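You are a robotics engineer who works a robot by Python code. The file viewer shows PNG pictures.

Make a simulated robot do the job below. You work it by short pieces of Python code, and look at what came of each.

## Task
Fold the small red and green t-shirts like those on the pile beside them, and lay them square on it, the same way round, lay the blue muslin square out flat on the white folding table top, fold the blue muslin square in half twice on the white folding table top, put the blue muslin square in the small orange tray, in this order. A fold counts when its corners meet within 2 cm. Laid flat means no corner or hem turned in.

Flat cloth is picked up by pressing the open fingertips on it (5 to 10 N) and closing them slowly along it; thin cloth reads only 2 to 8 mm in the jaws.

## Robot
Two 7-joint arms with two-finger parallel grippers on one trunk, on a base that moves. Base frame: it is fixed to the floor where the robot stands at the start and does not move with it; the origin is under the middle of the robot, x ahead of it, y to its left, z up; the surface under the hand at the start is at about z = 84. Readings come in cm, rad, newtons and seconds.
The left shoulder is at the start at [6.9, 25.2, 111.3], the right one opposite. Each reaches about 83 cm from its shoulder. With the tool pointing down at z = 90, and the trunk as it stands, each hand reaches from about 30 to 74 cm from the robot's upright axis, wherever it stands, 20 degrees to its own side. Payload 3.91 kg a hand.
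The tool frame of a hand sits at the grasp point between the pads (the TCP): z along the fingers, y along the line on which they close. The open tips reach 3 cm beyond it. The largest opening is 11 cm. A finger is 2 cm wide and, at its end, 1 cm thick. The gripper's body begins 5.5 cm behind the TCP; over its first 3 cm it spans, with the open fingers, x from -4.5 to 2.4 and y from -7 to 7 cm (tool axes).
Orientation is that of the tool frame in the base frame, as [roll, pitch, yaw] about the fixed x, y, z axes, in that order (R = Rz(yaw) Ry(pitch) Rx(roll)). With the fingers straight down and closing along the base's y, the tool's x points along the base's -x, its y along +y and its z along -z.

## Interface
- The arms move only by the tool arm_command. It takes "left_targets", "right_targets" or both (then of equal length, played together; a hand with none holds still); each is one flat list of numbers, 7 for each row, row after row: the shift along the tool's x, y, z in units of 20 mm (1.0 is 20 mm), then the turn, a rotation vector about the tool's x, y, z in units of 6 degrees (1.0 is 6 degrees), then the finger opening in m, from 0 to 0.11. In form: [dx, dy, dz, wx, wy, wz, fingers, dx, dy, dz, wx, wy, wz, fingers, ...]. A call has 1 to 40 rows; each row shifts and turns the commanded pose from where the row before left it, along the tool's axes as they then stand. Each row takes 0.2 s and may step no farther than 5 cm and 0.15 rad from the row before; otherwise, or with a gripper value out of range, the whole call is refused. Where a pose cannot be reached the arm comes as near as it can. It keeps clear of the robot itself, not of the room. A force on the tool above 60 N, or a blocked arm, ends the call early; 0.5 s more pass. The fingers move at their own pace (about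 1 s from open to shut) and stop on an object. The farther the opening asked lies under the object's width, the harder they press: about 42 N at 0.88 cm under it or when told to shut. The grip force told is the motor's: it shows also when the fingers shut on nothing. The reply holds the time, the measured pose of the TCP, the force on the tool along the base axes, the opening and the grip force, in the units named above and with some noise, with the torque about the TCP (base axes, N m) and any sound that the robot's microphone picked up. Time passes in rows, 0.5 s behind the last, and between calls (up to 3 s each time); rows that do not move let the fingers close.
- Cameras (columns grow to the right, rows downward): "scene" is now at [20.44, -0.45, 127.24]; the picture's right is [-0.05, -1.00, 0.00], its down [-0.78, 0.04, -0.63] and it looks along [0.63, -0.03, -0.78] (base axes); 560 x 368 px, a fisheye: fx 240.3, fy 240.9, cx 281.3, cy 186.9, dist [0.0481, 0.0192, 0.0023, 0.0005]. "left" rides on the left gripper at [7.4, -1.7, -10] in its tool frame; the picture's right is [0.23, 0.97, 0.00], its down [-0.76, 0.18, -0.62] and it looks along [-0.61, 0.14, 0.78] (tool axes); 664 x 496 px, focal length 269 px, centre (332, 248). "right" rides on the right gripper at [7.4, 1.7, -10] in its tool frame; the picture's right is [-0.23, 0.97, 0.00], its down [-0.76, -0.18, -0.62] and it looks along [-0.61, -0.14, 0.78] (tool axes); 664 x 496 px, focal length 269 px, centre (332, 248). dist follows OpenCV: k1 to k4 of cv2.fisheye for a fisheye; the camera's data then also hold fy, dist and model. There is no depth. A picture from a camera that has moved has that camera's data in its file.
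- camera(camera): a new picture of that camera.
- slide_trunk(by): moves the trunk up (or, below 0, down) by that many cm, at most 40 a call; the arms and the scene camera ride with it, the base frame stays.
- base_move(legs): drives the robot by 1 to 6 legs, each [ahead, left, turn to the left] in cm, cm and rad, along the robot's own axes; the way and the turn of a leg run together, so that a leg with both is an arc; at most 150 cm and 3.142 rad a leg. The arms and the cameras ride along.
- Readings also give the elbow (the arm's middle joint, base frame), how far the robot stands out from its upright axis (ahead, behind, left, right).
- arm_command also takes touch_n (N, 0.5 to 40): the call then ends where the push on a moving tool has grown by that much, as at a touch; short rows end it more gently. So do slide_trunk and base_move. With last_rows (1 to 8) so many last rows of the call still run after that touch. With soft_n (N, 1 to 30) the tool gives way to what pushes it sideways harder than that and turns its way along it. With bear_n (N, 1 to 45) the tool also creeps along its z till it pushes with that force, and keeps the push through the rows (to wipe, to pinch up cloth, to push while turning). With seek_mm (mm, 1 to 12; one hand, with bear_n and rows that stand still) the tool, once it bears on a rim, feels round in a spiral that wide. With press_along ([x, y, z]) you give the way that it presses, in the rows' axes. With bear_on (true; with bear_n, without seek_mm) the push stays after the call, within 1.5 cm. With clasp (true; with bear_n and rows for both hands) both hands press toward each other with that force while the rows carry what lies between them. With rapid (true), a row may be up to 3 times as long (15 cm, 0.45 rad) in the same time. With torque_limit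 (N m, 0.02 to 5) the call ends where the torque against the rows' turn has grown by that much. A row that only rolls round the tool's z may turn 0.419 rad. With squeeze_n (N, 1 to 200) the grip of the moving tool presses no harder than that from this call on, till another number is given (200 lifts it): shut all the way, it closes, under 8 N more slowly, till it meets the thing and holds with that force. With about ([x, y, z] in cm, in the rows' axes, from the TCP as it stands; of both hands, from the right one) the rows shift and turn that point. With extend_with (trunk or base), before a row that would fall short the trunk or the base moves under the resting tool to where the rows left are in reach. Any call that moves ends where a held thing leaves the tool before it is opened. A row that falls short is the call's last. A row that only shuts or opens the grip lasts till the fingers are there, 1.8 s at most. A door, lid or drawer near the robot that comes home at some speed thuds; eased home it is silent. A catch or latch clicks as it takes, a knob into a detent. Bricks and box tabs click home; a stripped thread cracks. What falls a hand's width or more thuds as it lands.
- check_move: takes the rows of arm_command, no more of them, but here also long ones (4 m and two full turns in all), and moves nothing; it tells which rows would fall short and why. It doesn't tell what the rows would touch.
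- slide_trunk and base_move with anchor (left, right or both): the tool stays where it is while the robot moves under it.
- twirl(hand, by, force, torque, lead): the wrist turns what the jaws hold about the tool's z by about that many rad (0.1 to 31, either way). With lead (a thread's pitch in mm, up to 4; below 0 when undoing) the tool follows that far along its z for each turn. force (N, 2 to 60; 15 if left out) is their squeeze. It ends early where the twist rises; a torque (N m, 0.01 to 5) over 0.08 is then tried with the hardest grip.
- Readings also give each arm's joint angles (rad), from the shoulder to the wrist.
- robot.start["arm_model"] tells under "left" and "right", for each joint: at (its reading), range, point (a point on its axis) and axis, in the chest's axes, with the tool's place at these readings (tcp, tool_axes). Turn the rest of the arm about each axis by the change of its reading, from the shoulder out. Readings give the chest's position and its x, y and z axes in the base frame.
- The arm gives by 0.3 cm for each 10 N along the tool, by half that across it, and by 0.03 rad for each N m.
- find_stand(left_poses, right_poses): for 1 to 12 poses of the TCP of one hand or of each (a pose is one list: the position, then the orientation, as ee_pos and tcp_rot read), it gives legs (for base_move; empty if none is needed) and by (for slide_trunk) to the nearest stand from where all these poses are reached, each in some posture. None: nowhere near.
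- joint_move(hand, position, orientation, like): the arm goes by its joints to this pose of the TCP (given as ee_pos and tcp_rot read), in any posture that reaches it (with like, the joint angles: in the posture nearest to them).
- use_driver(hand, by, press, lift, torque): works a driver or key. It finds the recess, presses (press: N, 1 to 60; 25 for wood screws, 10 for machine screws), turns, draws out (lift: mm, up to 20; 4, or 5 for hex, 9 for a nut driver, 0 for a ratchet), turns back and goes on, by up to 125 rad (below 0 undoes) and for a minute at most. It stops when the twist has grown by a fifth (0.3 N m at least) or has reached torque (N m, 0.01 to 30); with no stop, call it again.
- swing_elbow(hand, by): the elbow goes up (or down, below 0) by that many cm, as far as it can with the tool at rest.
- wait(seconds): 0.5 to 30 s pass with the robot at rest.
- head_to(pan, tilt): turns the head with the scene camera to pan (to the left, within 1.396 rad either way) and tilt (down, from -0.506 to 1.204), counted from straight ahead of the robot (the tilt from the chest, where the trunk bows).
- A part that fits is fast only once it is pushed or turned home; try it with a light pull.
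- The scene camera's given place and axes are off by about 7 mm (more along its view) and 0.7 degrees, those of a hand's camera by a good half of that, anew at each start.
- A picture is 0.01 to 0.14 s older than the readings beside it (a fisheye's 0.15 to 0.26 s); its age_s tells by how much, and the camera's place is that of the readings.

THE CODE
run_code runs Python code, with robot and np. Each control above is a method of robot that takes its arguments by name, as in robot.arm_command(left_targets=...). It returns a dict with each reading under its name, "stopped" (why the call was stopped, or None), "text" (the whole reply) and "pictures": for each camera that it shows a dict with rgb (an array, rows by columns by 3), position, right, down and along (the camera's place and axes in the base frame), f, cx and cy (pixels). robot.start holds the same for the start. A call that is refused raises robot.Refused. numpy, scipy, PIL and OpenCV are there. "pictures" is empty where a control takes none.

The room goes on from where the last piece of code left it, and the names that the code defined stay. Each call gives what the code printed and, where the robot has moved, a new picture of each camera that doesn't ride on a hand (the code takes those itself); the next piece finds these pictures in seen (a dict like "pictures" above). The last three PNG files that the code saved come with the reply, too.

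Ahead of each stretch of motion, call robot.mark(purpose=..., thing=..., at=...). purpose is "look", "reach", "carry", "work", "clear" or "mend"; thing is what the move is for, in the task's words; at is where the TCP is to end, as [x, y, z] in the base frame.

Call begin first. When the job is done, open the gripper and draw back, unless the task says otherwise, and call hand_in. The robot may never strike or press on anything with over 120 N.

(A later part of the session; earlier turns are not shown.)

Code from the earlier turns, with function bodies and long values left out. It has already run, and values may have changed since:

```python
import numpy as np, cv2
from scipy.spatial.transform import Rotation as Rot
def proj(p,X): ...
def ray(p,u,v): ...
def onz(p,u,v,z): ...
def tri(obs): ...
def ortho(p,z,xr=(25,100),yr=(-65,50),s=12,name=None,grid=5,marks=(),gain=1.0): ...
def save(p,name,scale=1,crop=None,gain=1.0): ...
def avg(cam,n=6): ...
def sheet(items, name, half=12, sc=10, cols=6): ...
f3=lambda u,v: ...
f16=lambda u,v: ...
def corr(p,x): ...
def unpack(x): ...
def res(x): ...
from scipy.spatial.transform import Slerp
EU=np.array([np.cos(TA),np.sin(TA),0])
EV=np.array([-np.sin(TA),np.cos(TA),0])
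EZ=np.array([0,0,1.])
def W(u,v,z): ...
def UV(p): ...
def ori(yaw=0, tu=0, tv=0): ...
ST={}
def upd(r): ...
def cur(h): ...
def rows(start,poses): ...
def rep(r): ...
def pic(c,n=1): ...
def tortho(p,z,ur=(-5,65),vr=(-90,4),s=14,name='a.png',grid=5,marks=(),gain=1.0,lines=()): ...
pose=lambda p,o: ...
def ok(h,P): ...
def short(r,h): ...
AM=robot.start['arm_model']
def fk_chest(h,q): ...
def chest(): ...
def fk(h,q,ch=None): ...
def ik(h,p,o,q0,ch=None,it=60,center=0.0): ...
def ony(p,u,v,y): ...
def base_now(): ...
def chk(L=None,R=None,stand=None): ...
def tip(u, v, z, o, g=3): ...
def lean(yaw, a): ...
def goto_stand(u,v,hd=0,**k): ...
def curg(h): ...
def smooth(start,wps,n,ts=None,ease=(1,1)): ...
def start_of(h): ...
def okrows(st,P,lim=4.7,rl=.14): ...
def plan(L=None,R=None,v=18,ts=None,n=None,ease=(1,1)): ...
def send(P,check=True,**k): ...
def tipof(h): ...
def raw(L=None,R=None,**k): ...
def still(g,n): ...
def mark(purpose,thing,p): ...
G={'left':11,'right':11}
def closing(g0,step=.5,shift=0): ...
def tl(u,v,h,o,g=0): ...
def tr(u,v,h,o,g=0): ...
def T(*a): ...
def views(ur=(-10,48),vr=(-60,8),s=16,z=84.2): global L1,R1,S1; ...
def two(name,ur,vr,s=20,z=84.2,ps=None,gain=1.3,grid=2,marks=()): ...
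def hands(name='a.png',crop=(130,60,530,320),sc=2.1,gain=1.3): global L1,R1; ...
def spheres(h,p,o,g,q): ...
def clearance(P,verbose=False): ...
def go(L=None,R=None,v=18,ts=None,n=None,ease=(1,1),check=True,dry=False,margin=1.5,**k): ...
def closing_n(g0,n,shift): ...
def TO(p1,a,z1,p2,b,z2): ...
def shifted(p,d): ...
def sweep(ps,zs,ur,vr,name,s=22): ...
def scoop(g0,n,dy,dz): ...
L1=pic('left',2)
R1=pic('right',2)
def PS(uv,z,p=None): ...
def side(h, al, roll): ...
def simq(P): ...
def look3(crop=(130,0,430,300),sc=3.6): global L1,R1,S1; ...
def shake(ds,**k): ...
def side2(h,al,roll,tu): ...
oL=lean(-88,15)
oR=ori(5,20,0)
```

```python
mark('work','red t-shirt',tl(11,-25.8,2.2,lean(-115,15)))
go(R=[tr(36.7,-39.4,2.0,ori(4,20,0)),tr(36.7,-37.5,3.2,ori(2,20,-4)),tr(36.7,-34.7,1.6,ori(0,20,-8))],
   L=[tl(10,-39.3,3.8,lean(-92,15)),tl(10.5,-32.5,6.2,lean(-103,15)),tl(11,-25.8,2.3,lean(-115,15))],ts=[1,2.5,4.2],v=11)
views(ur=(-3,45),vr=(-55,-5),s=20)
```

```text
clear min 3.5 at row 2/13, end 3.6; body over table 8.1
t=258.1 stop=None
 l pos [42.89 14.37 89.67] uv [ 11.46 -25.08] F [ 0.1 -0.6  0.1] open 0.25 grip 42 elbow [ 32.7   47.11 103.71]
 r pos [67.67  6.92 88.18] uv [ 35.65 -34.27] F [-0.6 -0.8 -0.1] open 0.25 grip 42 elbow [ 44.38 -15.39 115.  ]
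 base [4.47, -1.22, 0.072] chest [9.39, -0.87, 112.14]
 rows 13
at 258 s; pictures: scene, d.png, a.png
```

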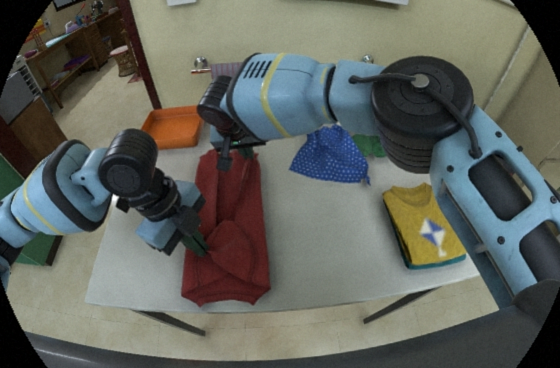

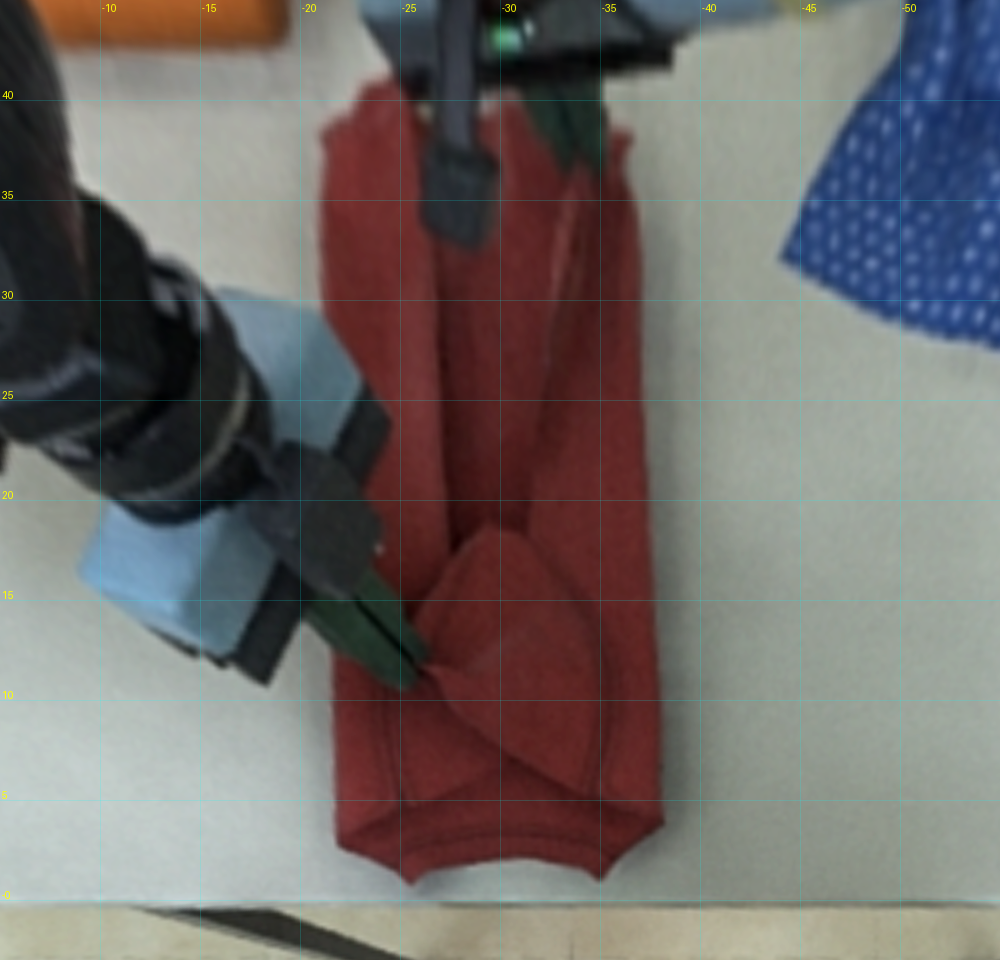

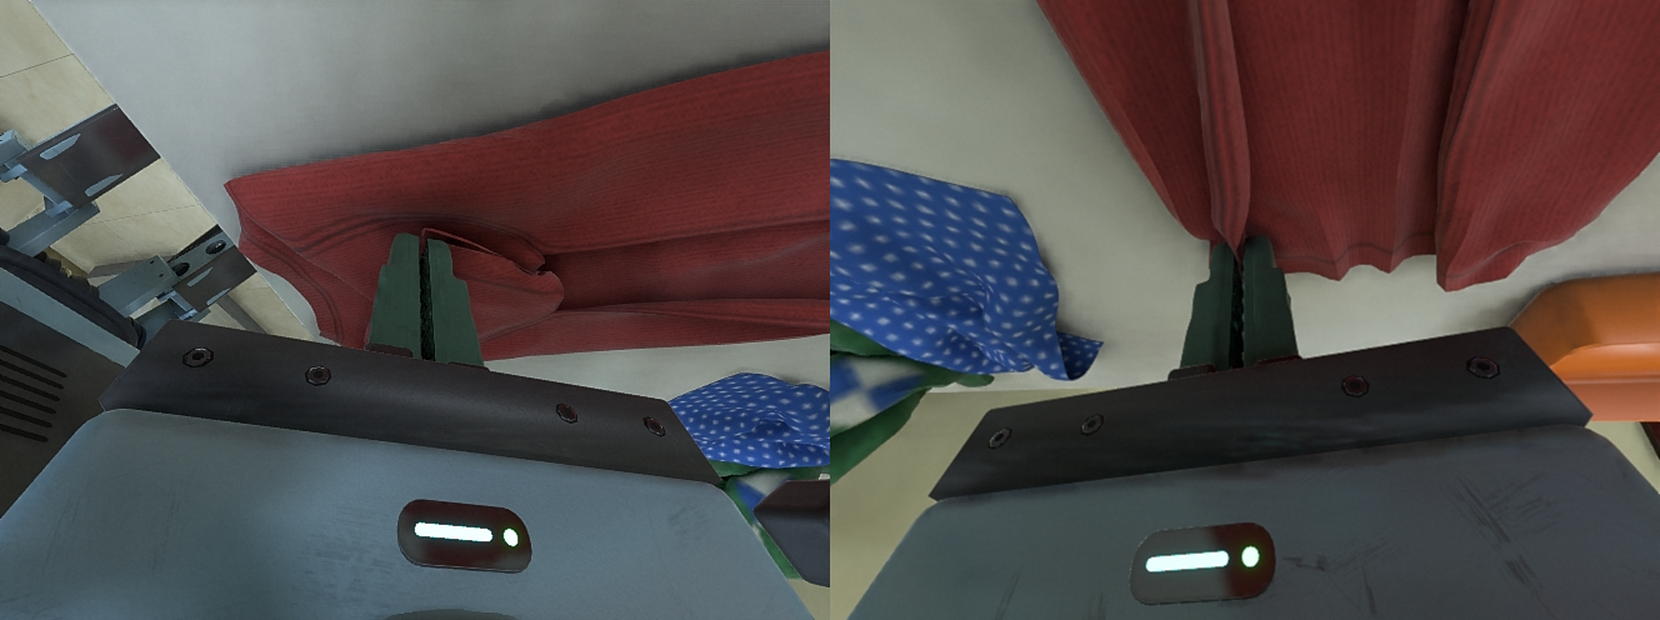

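```python
import inspect,types
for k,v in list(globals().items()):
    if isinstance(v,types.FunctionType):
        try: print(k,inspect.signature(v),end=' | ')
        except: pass
print()
print(tipof('left'),tipof('right'),G)
views((-8,48),(-55,-5),16,84.5)
```

```text
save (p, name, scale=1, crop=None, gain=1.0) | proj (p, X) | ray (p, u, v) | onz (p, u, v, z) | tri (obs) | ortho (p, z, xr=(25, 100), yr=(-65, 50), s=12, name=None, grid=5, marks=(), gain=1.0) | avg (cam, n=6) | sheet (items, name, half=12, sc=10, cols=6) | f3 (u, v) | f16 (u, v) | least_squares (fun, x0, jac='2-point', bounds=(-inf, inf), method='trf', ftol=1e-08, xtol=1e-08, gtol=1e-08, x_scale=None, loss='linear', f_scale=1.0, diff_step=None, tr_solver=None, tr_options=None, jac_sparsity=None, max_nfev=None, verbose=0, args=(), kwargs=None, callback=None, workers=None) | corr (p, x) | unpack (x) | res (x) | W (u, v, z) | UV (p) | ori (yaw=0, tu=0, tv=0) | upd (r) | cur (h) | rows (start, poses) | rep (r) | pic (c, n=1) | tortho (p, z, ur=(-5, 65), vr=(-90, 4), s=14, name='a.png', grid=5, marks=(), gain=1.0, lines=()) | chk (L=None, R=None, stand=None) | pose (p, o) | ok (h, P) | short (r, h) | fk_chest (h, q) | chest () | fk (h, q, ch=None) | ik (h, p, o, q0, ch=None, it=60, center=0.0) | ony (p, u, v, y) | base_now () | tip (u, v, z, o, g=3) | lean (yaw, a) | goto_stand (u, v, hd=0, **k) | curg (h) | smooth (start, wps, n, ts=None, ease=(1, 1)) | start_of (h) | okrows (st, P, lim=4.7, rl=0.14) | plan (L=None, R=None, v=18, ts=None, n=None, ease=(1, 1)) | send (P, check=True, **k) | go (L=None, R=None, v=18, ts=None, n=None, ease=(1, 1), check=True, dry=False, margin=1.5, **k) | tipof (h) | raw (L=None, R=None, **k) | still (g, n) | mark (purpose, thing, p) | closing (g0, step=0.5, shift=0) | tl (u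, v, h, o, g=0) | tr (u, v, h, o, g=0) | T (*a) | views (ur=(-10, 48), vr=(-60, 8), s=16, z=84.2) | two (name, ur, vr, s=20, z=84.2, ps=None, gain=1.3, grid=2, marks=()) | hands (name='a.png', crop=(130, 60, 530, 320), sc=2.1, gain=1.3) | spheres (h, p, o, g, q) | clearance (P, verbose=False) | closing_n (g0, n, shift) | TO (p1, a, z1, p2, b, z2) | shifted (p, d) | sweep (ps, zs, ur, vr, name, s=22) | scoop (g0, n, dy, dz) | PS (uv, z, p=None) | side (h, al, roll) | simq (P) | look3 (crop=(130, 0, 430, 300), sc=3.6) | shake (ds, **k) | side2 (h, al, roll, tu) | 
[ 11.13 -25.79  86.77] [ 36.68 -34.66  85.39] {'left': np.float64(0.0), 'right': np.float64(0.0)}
at 258 s; pictures: d.png, a.png
```

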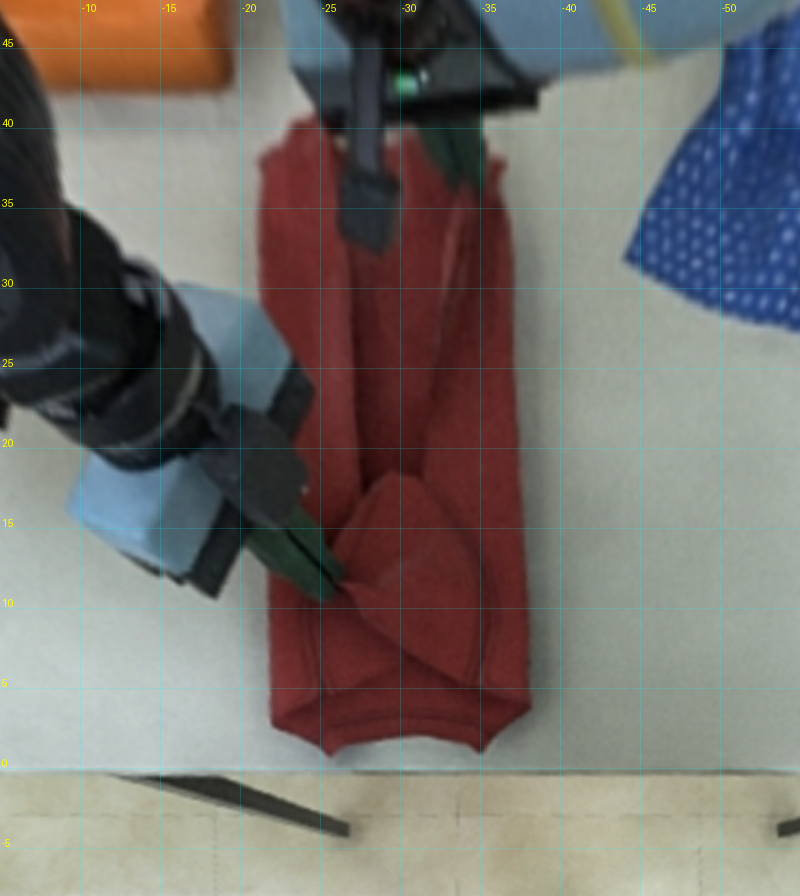

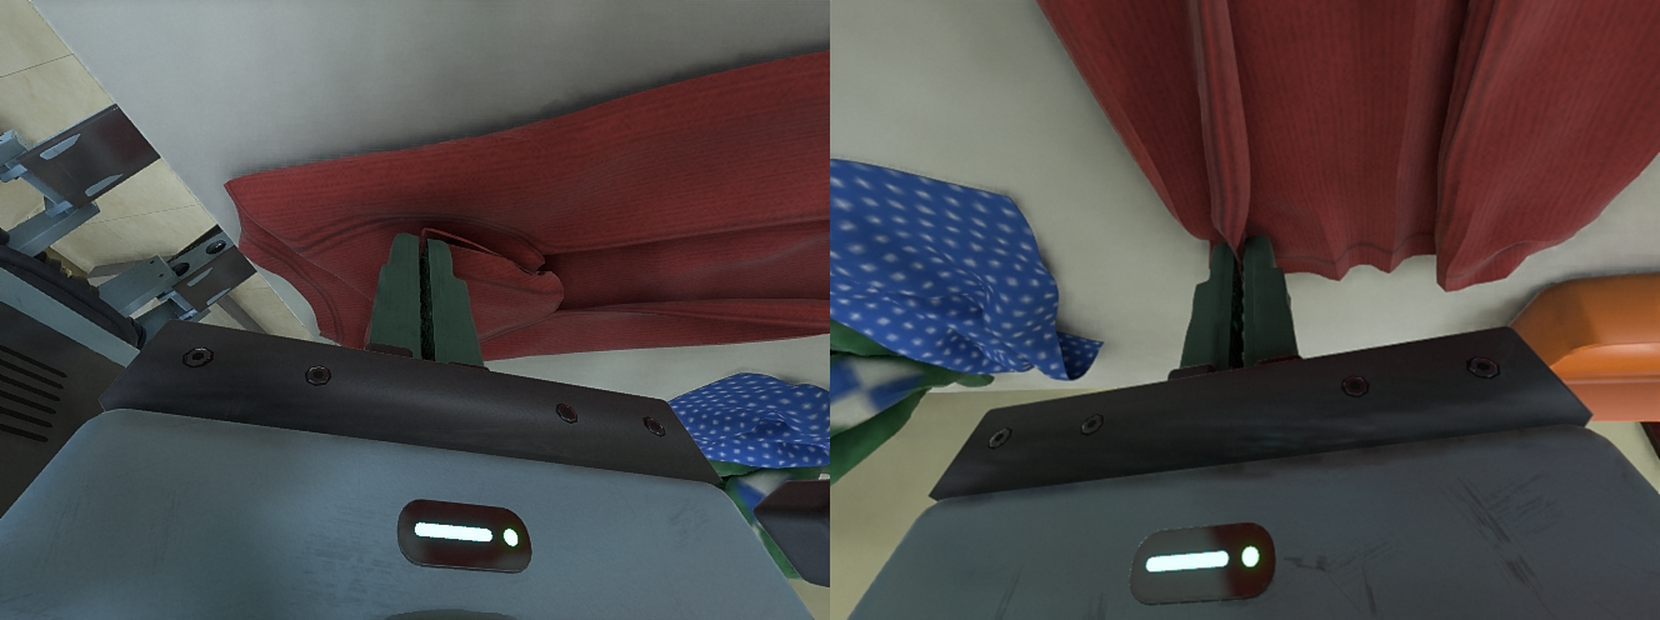

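```python
def desc(o):
    M=o.as_matrix();f=lambda a:np.round([a@EU,a@EV,a[2]],2)
    return 'x%s y%s z%s'%(f(M[:,0]),f(M[:,1]),f(M[:,2]))
print('cur L',desc(cur('left')[1]));print('cur R',desc(cur('right')[1]))
for h in('left','right'):
    for a in[(35,0),(35,90),(35,165),(70,90)]: print(h,a,desc(side(h,*a)))
print(desc(side2('left',35,0,20)))
print(desc(lean(-90,20)),desc(lean(90,20)),desc(lean(0,20)))
print(np.round(closing_n(3,6,.7),3));print(np.round(scoop(4.4,9,2,0),3))
import dis
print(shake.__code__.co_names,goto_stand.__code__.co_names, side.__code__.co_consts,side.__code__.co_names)
print(ST['left_joint angles'],ST['right_joint angles']);print(AM['left']['range'],AM['right']['range'])
S1=pic('scene',4);save(S1,'s.png',2.5)
```

```text
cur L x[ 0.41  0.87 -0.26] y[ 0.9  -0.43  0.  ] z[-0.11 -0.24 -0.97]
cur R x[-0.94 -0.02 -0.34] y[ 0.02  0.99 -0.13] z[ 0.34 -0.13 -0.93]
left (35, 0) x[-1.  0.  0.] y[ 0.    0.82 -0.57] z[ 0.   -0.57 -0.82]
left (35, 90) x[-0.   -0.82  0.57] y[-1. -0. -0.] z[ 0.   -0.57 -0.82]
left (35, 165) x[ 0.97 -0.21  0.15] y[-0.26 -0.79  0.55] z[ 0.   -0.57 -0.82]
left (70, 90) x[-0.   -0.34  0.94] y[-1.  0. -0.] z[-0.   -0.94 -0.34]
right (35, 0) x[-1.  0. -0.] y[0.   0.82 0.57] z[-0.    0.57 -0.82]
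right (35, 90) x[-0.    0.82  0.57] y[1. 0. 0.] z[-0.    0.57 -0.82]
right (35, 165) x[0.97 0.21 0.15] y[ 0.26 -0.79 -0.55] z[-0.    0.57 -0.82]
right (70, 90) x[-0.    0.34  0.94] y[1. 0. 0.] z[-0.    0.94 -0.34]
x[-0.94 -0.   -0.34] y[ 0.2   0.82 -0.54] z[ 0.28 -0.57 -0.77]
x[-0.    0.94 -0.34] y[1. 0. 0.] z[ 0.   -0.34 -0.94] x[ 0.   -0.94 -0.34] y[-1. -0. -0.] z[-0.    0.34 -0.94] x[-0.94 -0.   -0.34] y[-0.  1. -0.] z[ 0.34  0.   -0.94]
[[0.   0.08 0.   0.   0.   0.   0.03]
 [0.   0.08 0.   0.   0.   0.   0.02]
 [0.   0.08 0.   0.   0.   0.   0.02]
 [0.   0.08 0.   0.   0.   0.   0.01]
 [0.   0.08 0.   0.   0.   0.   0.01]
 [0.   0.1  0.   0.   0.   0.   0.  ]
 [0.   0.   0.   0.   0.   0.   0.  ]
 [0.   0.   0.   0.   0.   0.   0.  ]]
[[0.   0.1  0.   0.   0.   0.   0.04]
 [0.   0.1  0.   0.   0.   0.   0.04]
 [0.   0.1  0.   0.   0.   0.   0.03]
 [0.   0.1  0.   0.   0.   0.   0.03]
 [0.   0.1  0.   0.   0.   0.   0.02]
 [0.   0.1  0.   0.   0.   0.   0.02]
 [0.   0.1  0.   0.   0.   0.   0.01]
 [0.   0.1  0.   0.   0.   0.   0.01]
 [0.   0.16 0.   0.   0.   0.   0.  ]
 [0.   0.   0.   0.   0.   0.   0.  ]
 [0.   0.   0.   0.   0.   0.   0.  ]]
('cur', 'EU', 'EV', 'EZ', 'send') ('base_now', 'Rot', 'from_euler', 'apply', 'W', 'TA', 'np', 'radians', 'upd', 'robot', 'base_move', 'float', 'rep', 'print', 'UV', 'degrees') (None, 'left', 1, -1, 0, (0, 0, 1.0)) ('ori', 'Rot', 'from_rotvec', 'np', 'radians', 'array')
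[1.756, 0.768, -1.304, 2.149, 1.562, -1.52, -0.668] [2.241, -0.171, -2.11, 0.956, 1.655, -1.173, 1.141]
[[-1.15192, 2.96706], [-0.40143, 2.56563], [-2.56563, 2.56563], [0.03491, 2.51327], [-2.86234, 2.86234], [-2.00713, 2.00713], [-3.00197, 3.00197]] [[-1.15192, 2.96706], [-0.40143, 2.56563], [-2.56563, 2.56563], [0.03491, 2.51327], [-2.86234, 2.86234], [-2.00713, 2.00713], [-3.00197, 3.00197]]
at 258 s; pictures: s.png
```

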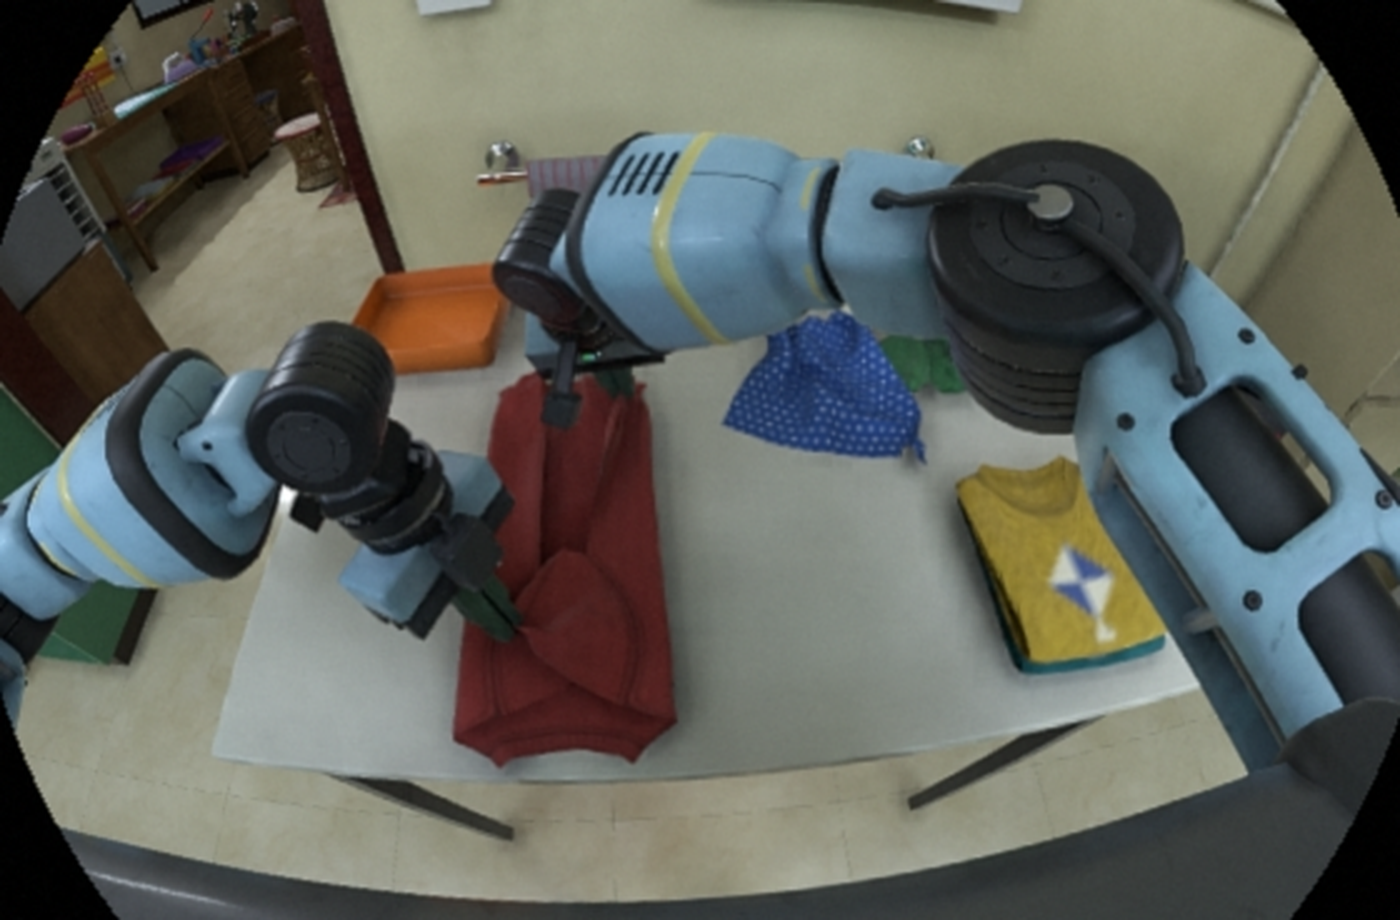

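```python
def chest_at(u,v,dz=0):
    c,M=chest();b=base_now();bu=UV(np.r_[b[:2],0]) if not isinstance(b,tuple) else UV(np.r_[b[0][:2],0])
    return c+(u-bu[0])*EU+(v-bu[1])*EV+dz*EZ,M
print(base_now())
def trace(h,poses,ch,q0=None,n=8,center=0.15):
    q=np.array(ST[h+'_joint angles']) if q0 is None else q0;out=[]
    for a,b in zip(poses[:-1],poses[1:]):
        sl=Slerp([0,1],Rot.concatenate([a[1],b[1]]));me=0;mo=0
        for t in np.linspace(0,1,n+1)[1:]:
            q,e,eo,pts=ik(h,a[0]+(b[0]-a[0])*t,sl(t),q,ch,it=25,center=center);me=max(me,e);mo=max(mo,eo)
        out.append((q.copy(),me,mo))
        print('  ',h[0],np.round(q,2),'err %.1f %.2f'%(me,mo),'elbow',np.round(np.r_[UV(pts[3]),pts[3][2]]))
    return q
for st in[(-28,-37.9),(-30,-29.5)]:
    ch=chest_at(*st);print(st)
    for h,t,v in(('left',tl,-22.5),('right',tr,-36)):
        P=[start_of(h),t(36.5,v,6,side(h,35,0)),t(36.5,v,0.5,side(h,35,0)),t(33,v,10,side(h,50,-45)),t(20,v,17,side(h,55,-90)),t(7,v,11,side(h,50,-135)),t(3,v,2.5,side(h,40,-170))]
        trace(h,P,ch)
```

```text
(array([ 4.47, -1.22,  0.  ]), 0.072)
(-28, -37.9)
   l [ 1.84  0.54 -1.18  1.08  1.81 -1.41  0.48] err 0.0 0.00 elbow [  8.   2. 105.]
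   l [ 1.72  0.5  -1.1   1.05  1.71 -1.39  0.42] err 0.0 0.00 elbow [  8.   1. 102.]
   l [ 1.65  0.64 -0.88  1.29  1.88 -1.42 -0.27] err 0.0 0.00 elbow [  5.   5. 101.]
   l [ 1.47  0.91 -0.66  1.9   1.98 -1.33 -0.72] err 0.0 0.00 elbow [ -2.  12. 101.]
   l [ 1.08  1.18 -0.5   2.39  1.89 -1.14 -1.39] err 0.0 0.00 elbow [-11.  17. 101.]
   l [ 1.    1.22 -0.71  2.51  1.56 -1.09 -1.91] err 0.0 0.00 elbow [-13.  18. 101.]
   r [ 1.84  0.17 -1.17  0.95  1.64 -1.32  0.67] err 0.0 0.00 elbow [ 11. -66. 105.]
   r [ 1.74  0.15 -1.14  0.9   1.58 -1.27  0.6 ] err 0.0 0.00 elbow [ 11. -65. 102.]
   r [ 1.69  0.32 -0.98  1.25  1.69 -1.25 -0.05] err 0.0 0.00 elbow [  9. -71. 101.]
   r [ 1.63  0.54 -0.93  1.89  1.67 -1.15 -0.4 ] err 0.0 0.00 elbow [  6. -78. 100.]
   r [ 1.58  0.68 -1.13  2.35  1.38 -1.04 -0.8 ] err 0.0 0.00 elbow [  4. -82.  99.]
   r [ 1.56  0.64 -1.38  2.41  1.11 -1.09 -1.27] err 0.0 0.00 elbow [  4. -80.  98.]
(-30, -29.5)
   l [ 1.87  0.31 -1.17  0.91  1.73 -1.39  0.52] err 0.0 0.00 elbow [  9.   3. 106.]
   l [ 1.75  0.28 -1.1   0.87  1.63 -1.36  0.45] err 0.0 0.00 elbow [  8.   2. 102.]
   l [ 1.69  0.44 -0.91  1.19  1.78 -1.37 -0.2 ] err 0.0 0.00 elbow [  6.   8. 101.]
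   l [ 1.58  0.71 -0.8   1.85  1.84 -1.26 -0.59] err 0.0 0.00 elbow [  1.  16. 100.]
   l [ 1.42  0.93 -0.88  2.35  1.66 -1.1  -1.12] err 0.0 0.00 elbow [-5. 21. 99.]
   l [ 1.43  0.94 -1.16  2.44  1.36 -1.07 -1.6 ] err 0.0 0.00 elbow [-5. 21. 99.]
   r [ 1.84  0.29 -1.14  0.9   1.69 -1.39  0.52] err 0.0 0.00 elbow [  9. -62. 105.]
   r [ 1.74  0.26 -1.1   0.85  1.62 -1.35  0.45] err 0.0 0.00 elbow [  8. -61. 102.]
   r [ 1.68  0.43 -0.91  1.19  1.77 -1.36 -0.2 ] err 0.0 0.00 elbow [  6. -67. 101.]
   r [ 1.57  0.7  -0.81  1.85  1.82 -1.25 -0.59] err 0.0 0.00 elbow [  1. -74. 100.]
   r [ 1.41  0.91 -0.9   2.35  1.63 -1.09 -1.12] err 0.0 0.00 elbow [ -5. -80.  99.]
   r [ 1.42  0.92 -1.18  2.43  1.33 -1.07 -1.59] err 0.0 0.00 elbow [ -5. -80.  99.]
at 258 s; pictures: none, as the robot has not moved
```

```python
oL=cur('left')[1]
mark('clear','red t-shirt',tr(36.5,-34,6,ori(0,5,10),3.4))
go(L=[tl(11.1,-25.7,2.3,oL,2.4),tl(11.1,-25.4,2.8,oL,2.8),tl(11.5,-24.5,5,oL,3),tl(14,-22,8.5,lean(-100,15),3.2)],
   R=[tr(36.6,-34.3,1.6,ori(0,20,-5),2.4),tr(36.4,-32.8,1.6,ori(0,17,1),2.8),tr(36.2,-31.3,1.8,ori(0,12,6),3),tr(36.2,-33,7,ori(0,5,10),3.4)],ts=[1,1.7,2.4,3.4],n=14)
views((-8,48),(-55,-5),16,84.5)
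```

```text
clear min 3.5 at row 1/14, end 7.9; body over table 8.1
t=261.5 stop=None
 l pos [45.25 18.35 95.94] uv [ 14.1  -21.27] F [ 0.1 -0.7 -0.2] open 3.12 grip 0 elbow [ 31.1  49.5 107.4]
 r pos [67.88  7.73 93.68] uv [ 35.91 -33.47] F [-0.6 -0.2 -0.4] open 3.40 grip 0 elbow [ 45.21 -18.02 114.79]
 base [4.47, -1.22, 0.072] chest [9.38, -0.86, 112.19]
 rows 14
at 262 s; pictures: scene, d.png, a.png
```

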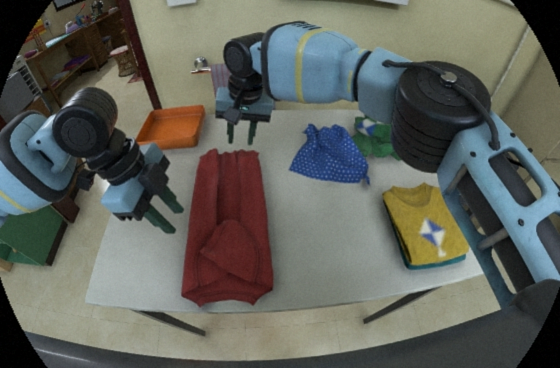

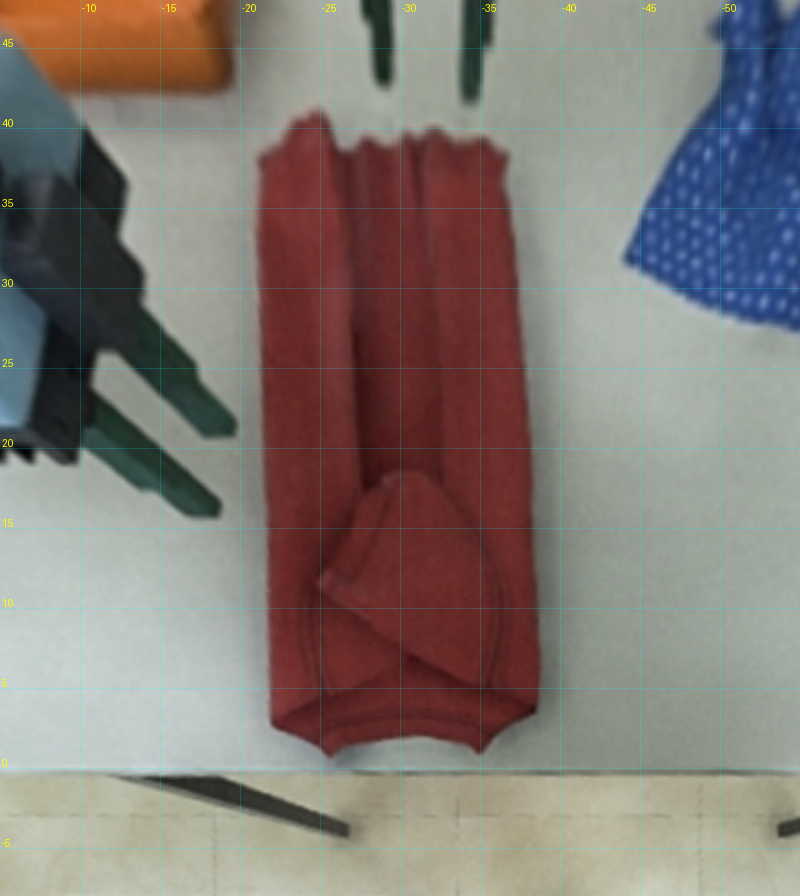

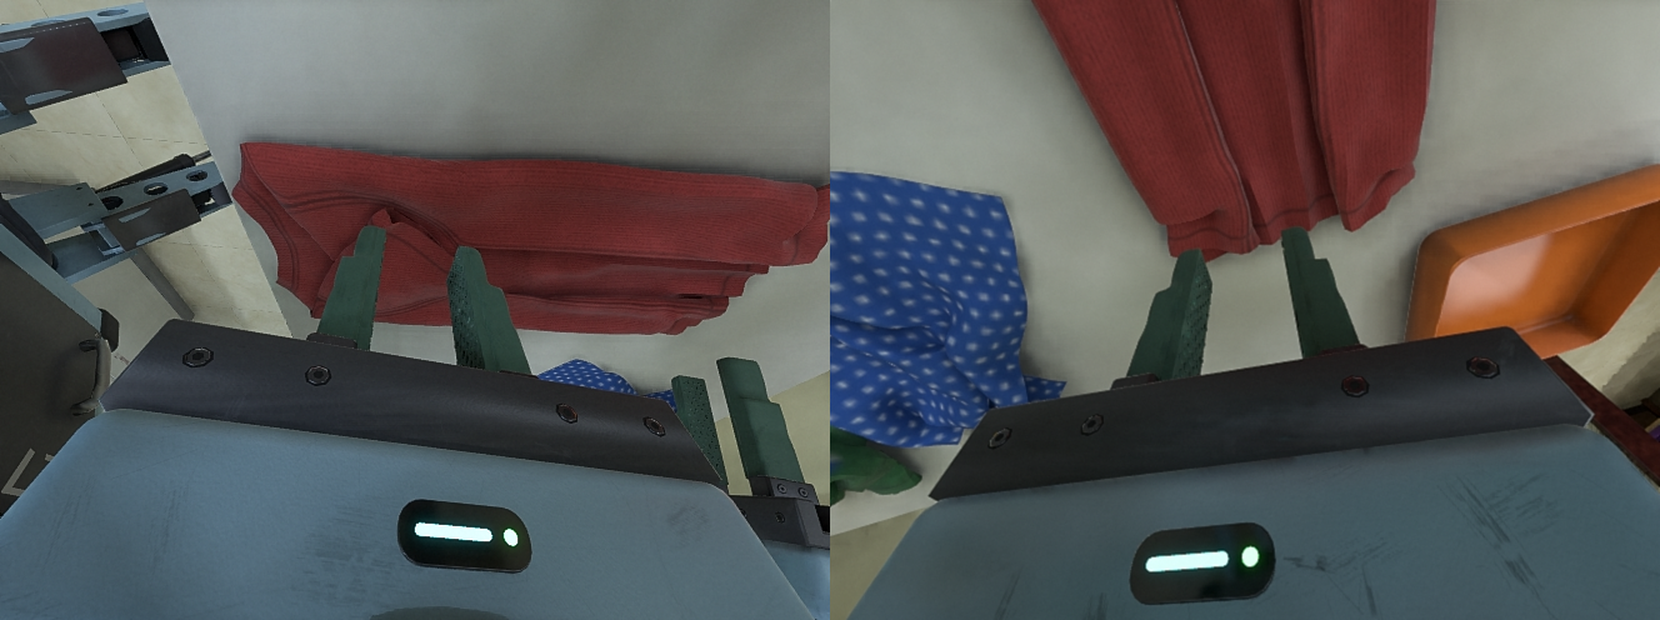

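```python
save(R1,'b.png',4,(230,100,500,240),1.5)
save(S1,'c.png',8,(180,135,280,200),1.3)
two('a.png',(28,44),(-41,-17),s=34,z=84.4,ps=[S1,R1])
```

```text
at 262 s; pictures: b.png, c.png, a.png
```

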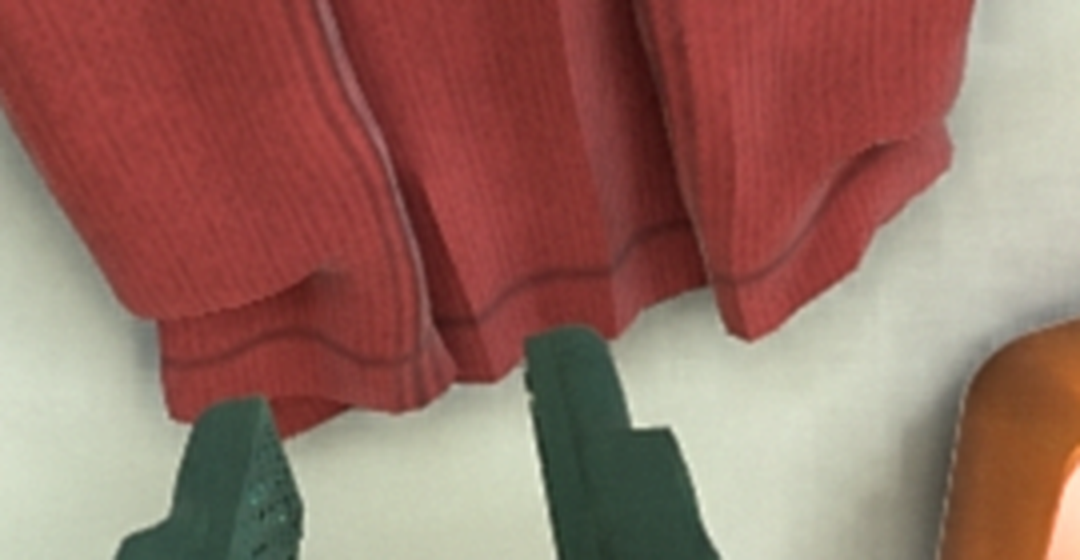

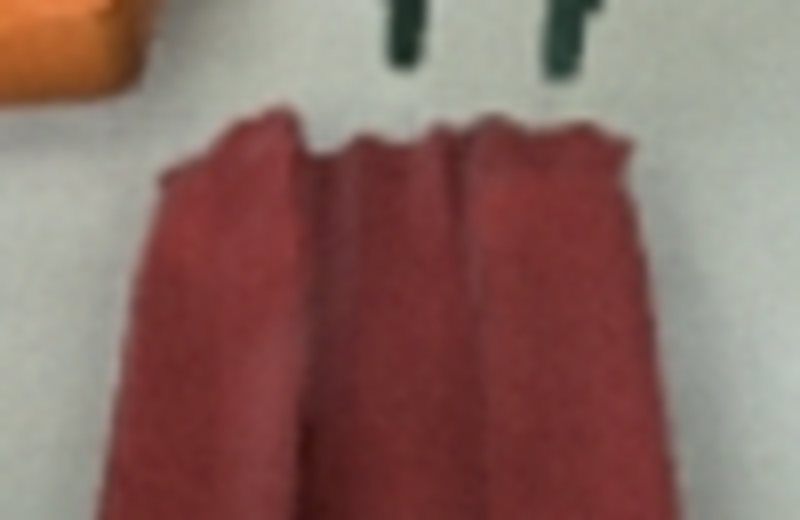

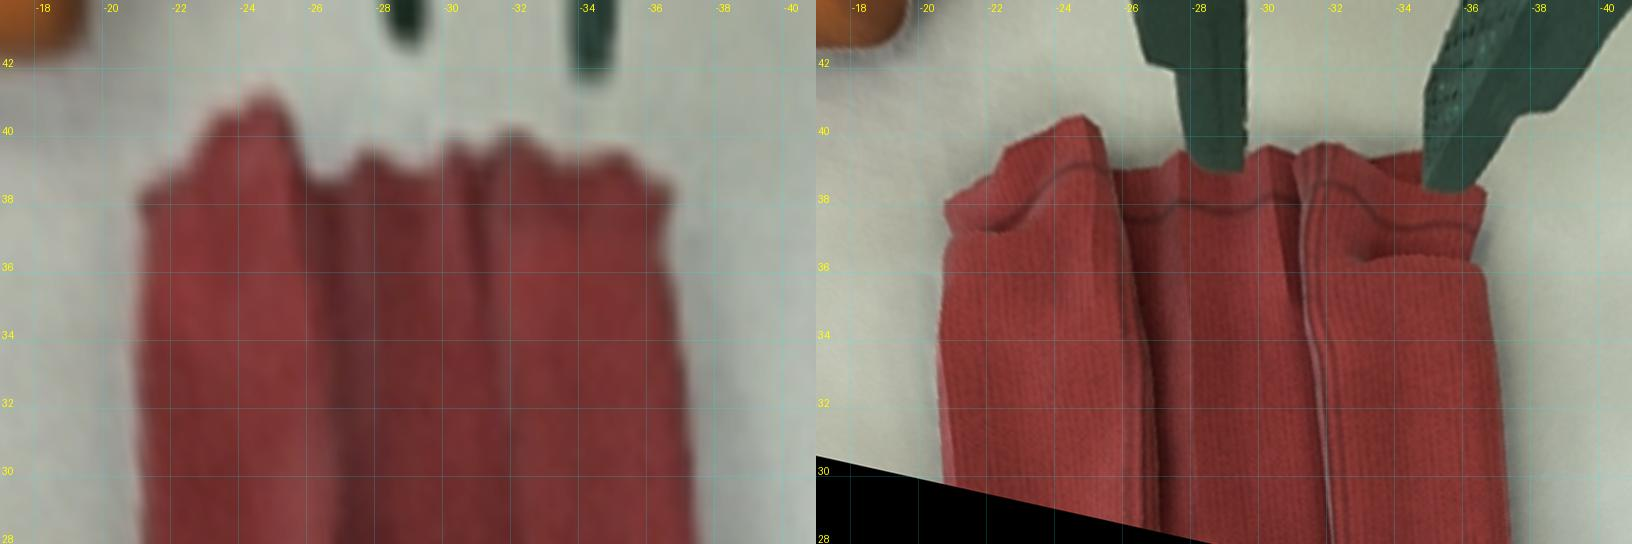

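```python
mark('reach','red t-shirt hem corners',tl(37.3,-22,2.6,side('left',20,0),3))
go(L=[tl(27,-20,8,ori(-45,0,-18),3),tl(36.5,-21.5,5,side('left',20,0),3),tl(37.3,-22,2.6,side('left',20,0),3)],
   R=[tr(36.5,-35.5,6.5,side('right',16,0),3),tr(36.7,-35.7,4.5,side('right',20,0),3),tr(36.7,-35.7,2.6,side('right',20,0),3)],ts=[1,2,2.5],v=22)
views((24,48),(-45,-13),26,84.5)
```

```text
clear min 6.3 at row 19/19, end 6.3; body over table 8.2
t=265.6 stop=None
 l pos [68.34 20.22 89.86] uv [ 37.26 -21.05] F [ 0.6 -0.6 -0.1] open 3.12 grip 0 elbow [ 39.31  38.19 106.09]
 r pos [68.86  4.51 89.17] uv [ 36.66 -36.75] F [-0.6 -0.3 -0.2] open 3.10 grip 0 elbow [ 46.12 -21.9  111.11]
 base [4.47, -1.22, 0.072] chest [9.37, -0.87, 112.22]
 rows 19
at 266 s; pictures: scene, d.png, a.png
```

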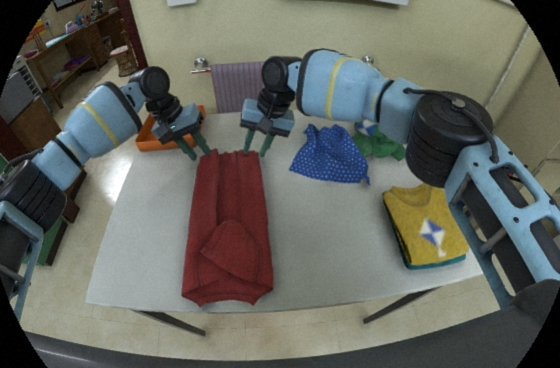

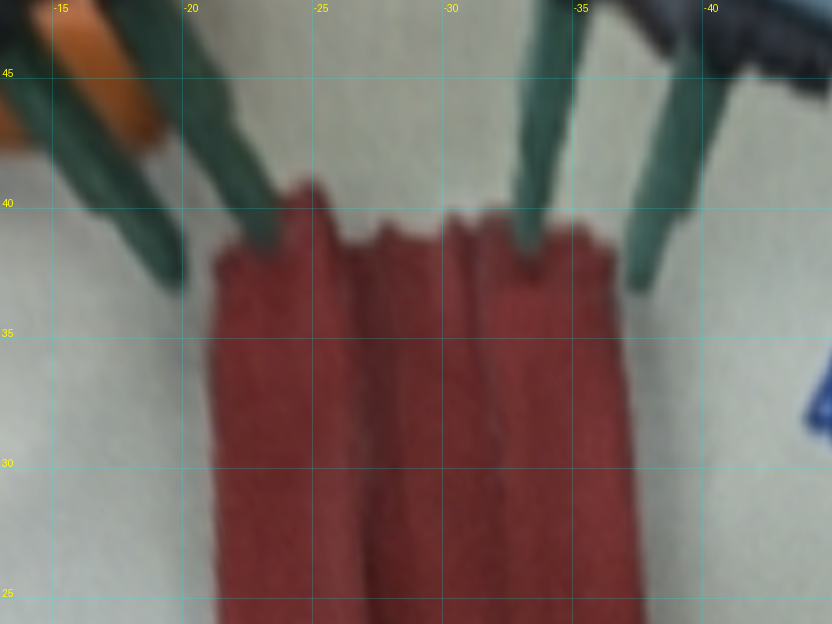

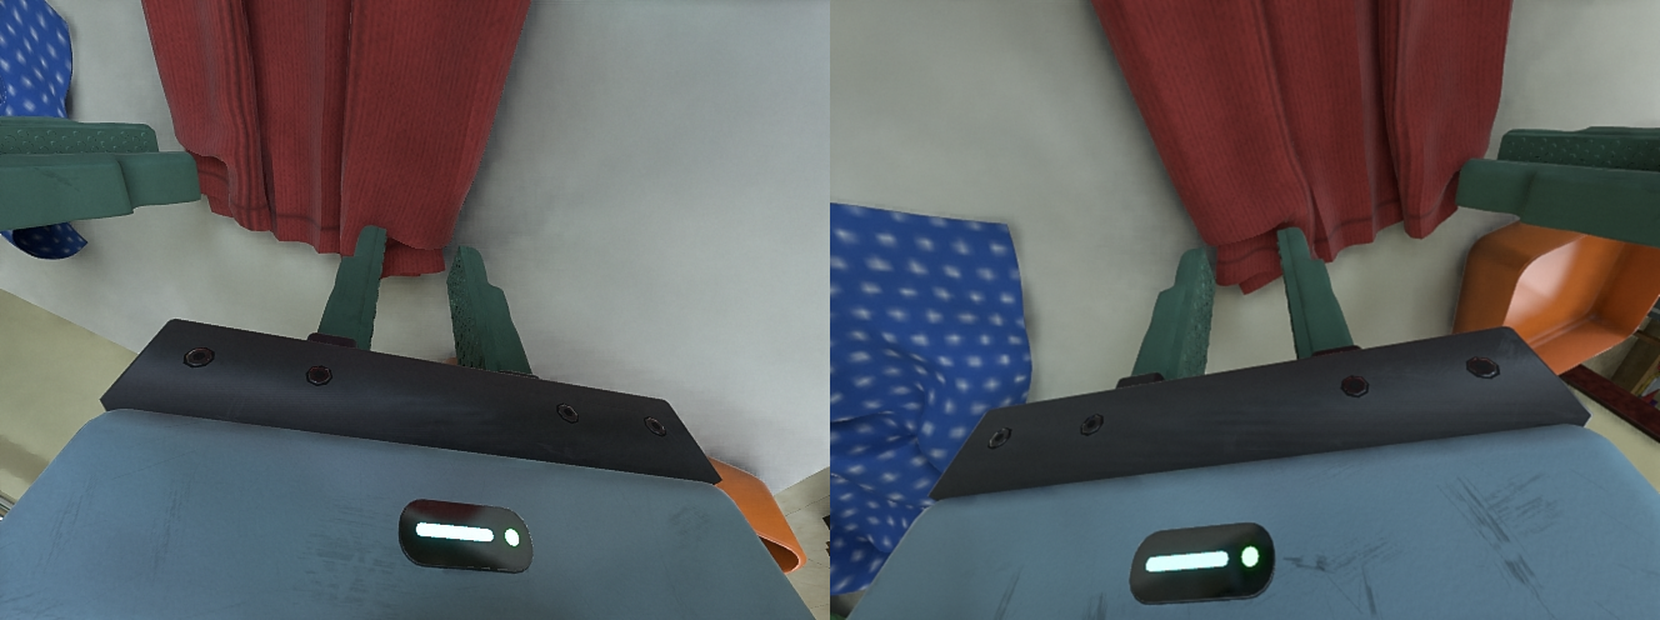

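```python
go(L=[tl(37.3,-22.2,1.2,side('left',20,0),3)],R=[tr(36.7,-35.6,1.2,side('right',20,0),3)],n=3)
raw(L=still(3,3)+scoop(3,6,-0.9,0.6),R=still(3,3)+scoop(3,6,0.9,0.6),bear_n=5)
views((24,48),(-45,-13),26,84.5)
```

```text
clear min 6.0 at row 3/3, end 6.0; body over table 6.8
t=266.8 stop=None
 l pos [68.39 20.12 88.57] uv [ 37.3  -21.15] F [ 0.4 -0.5 -0.1] open 3.02 grip 0 elbow [ 39.3   38.09 105.5 ]
 r pos [68.92  4.62 87.87] uv [ 36.73 -36.65] F [-0.5 -0.5 -0.4] open 3.00 grip 0 elbow [ 45.99 -21.6  110.22]
 base [4.48, -1.22, 0.072] chest [9.37, -0.88, 112.22]
 rows 3
t=269.4 stop=None
 l pos [68.5  18.81 88.03] uv [ 37.32 -22.47] F [-0.1  0.6  5.3] open 0.47 grip 42 elbow [ 39.59  37.19 105.1 ]
 r pos [68.83  5.92 86.93] uv [ 36.73 -35.35] F [ 0.  -1.9  4.6] open 0.23 grip 29 elbow [ 45.71 -19.79 109.4 ]
 base [4.47, -1.22, 0.072] chest [9.31, -0.92, 112.24]
 tips [ 37.32 -23.49  85.21] [ 36.74 -34.32  84.11]
at 270 s; pictures: scene, d.png, a.png
```

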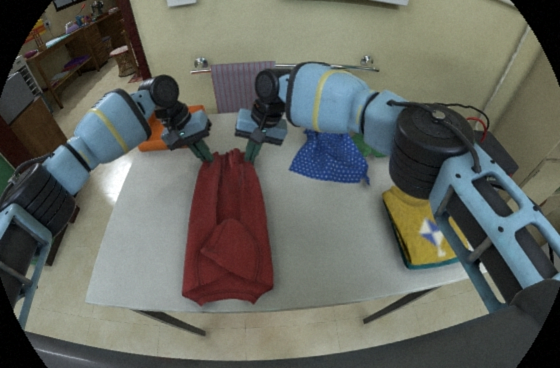

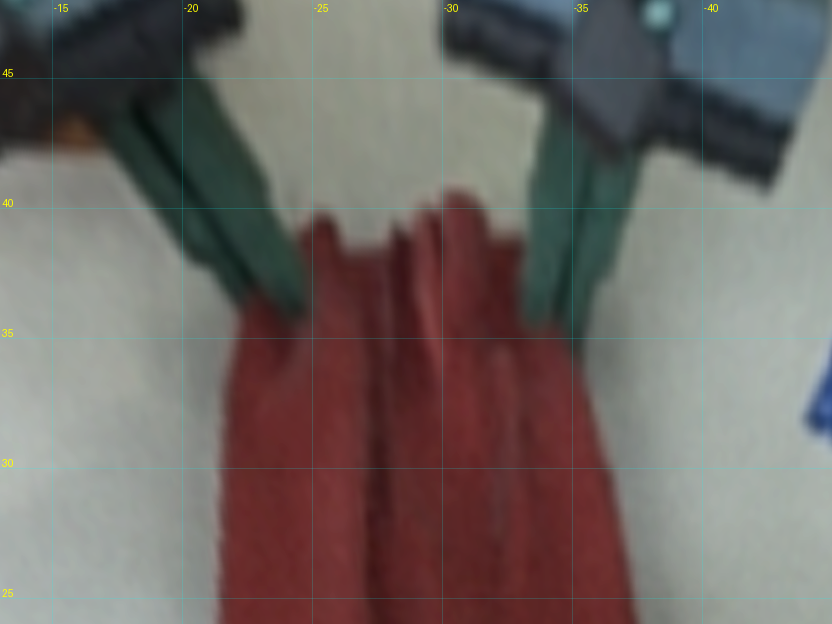

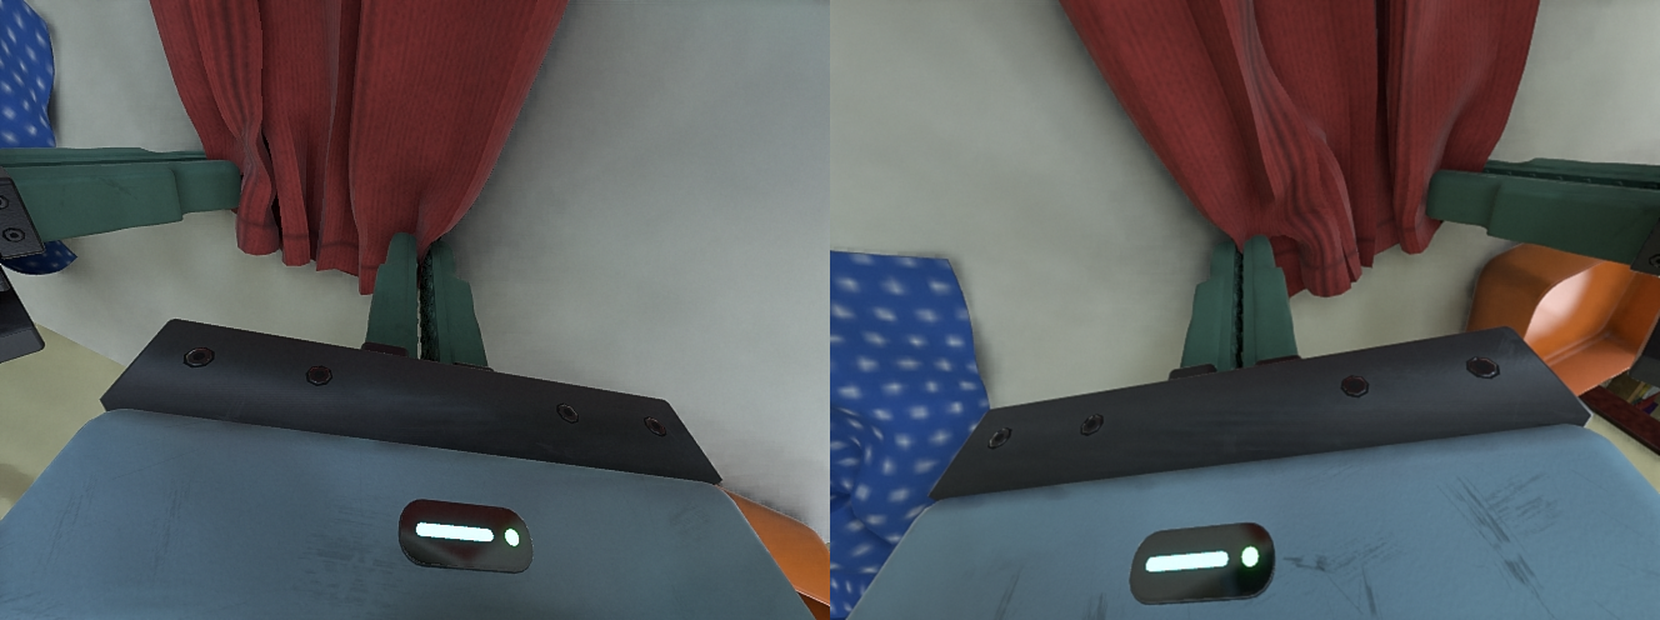

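```python
mark('work','red t-shirt half fold',tl(4.4,-23.2,2.8,side('left',40,-175),0))
go(L=[tl(36.8,-22.8,2.5,side('left',25,-4)),tl(33.5,-22.3,7,side('left',45,-30))],R=[tr(36.2,-35.1,2.5,side('right',25,-4)),tr(32.9,-36,7,side('right',45,-30))],ts=[1,2.4],ease=(1,0))
views((-4,48),(-50,-10),16,84.5)
```

```text
clear min 3.8 at row 1/8, end 11.7; body over table 6.1
t=272.2 stop=None
 l pos [64.53 20.89 93.34] uv [ 33.51 -20.11] F [ 0.5 -1.  -0.7] open 0.45 grip 42 elbow [ 34.61  44.31 102.  ]
 r pos [65.18  3.02 92.63] uv [ 32.89 -37.98] F [-0.1 -0.5 -0.4] open 0.20 grip 29 elbow [ 45.41 -33.1  107.62]
 base [4.47, -1.22, 0.072] chest [9.43, -0.87, 112.09]
 rows 8
at 273 s; pictures: scene, d.png, a.png
```

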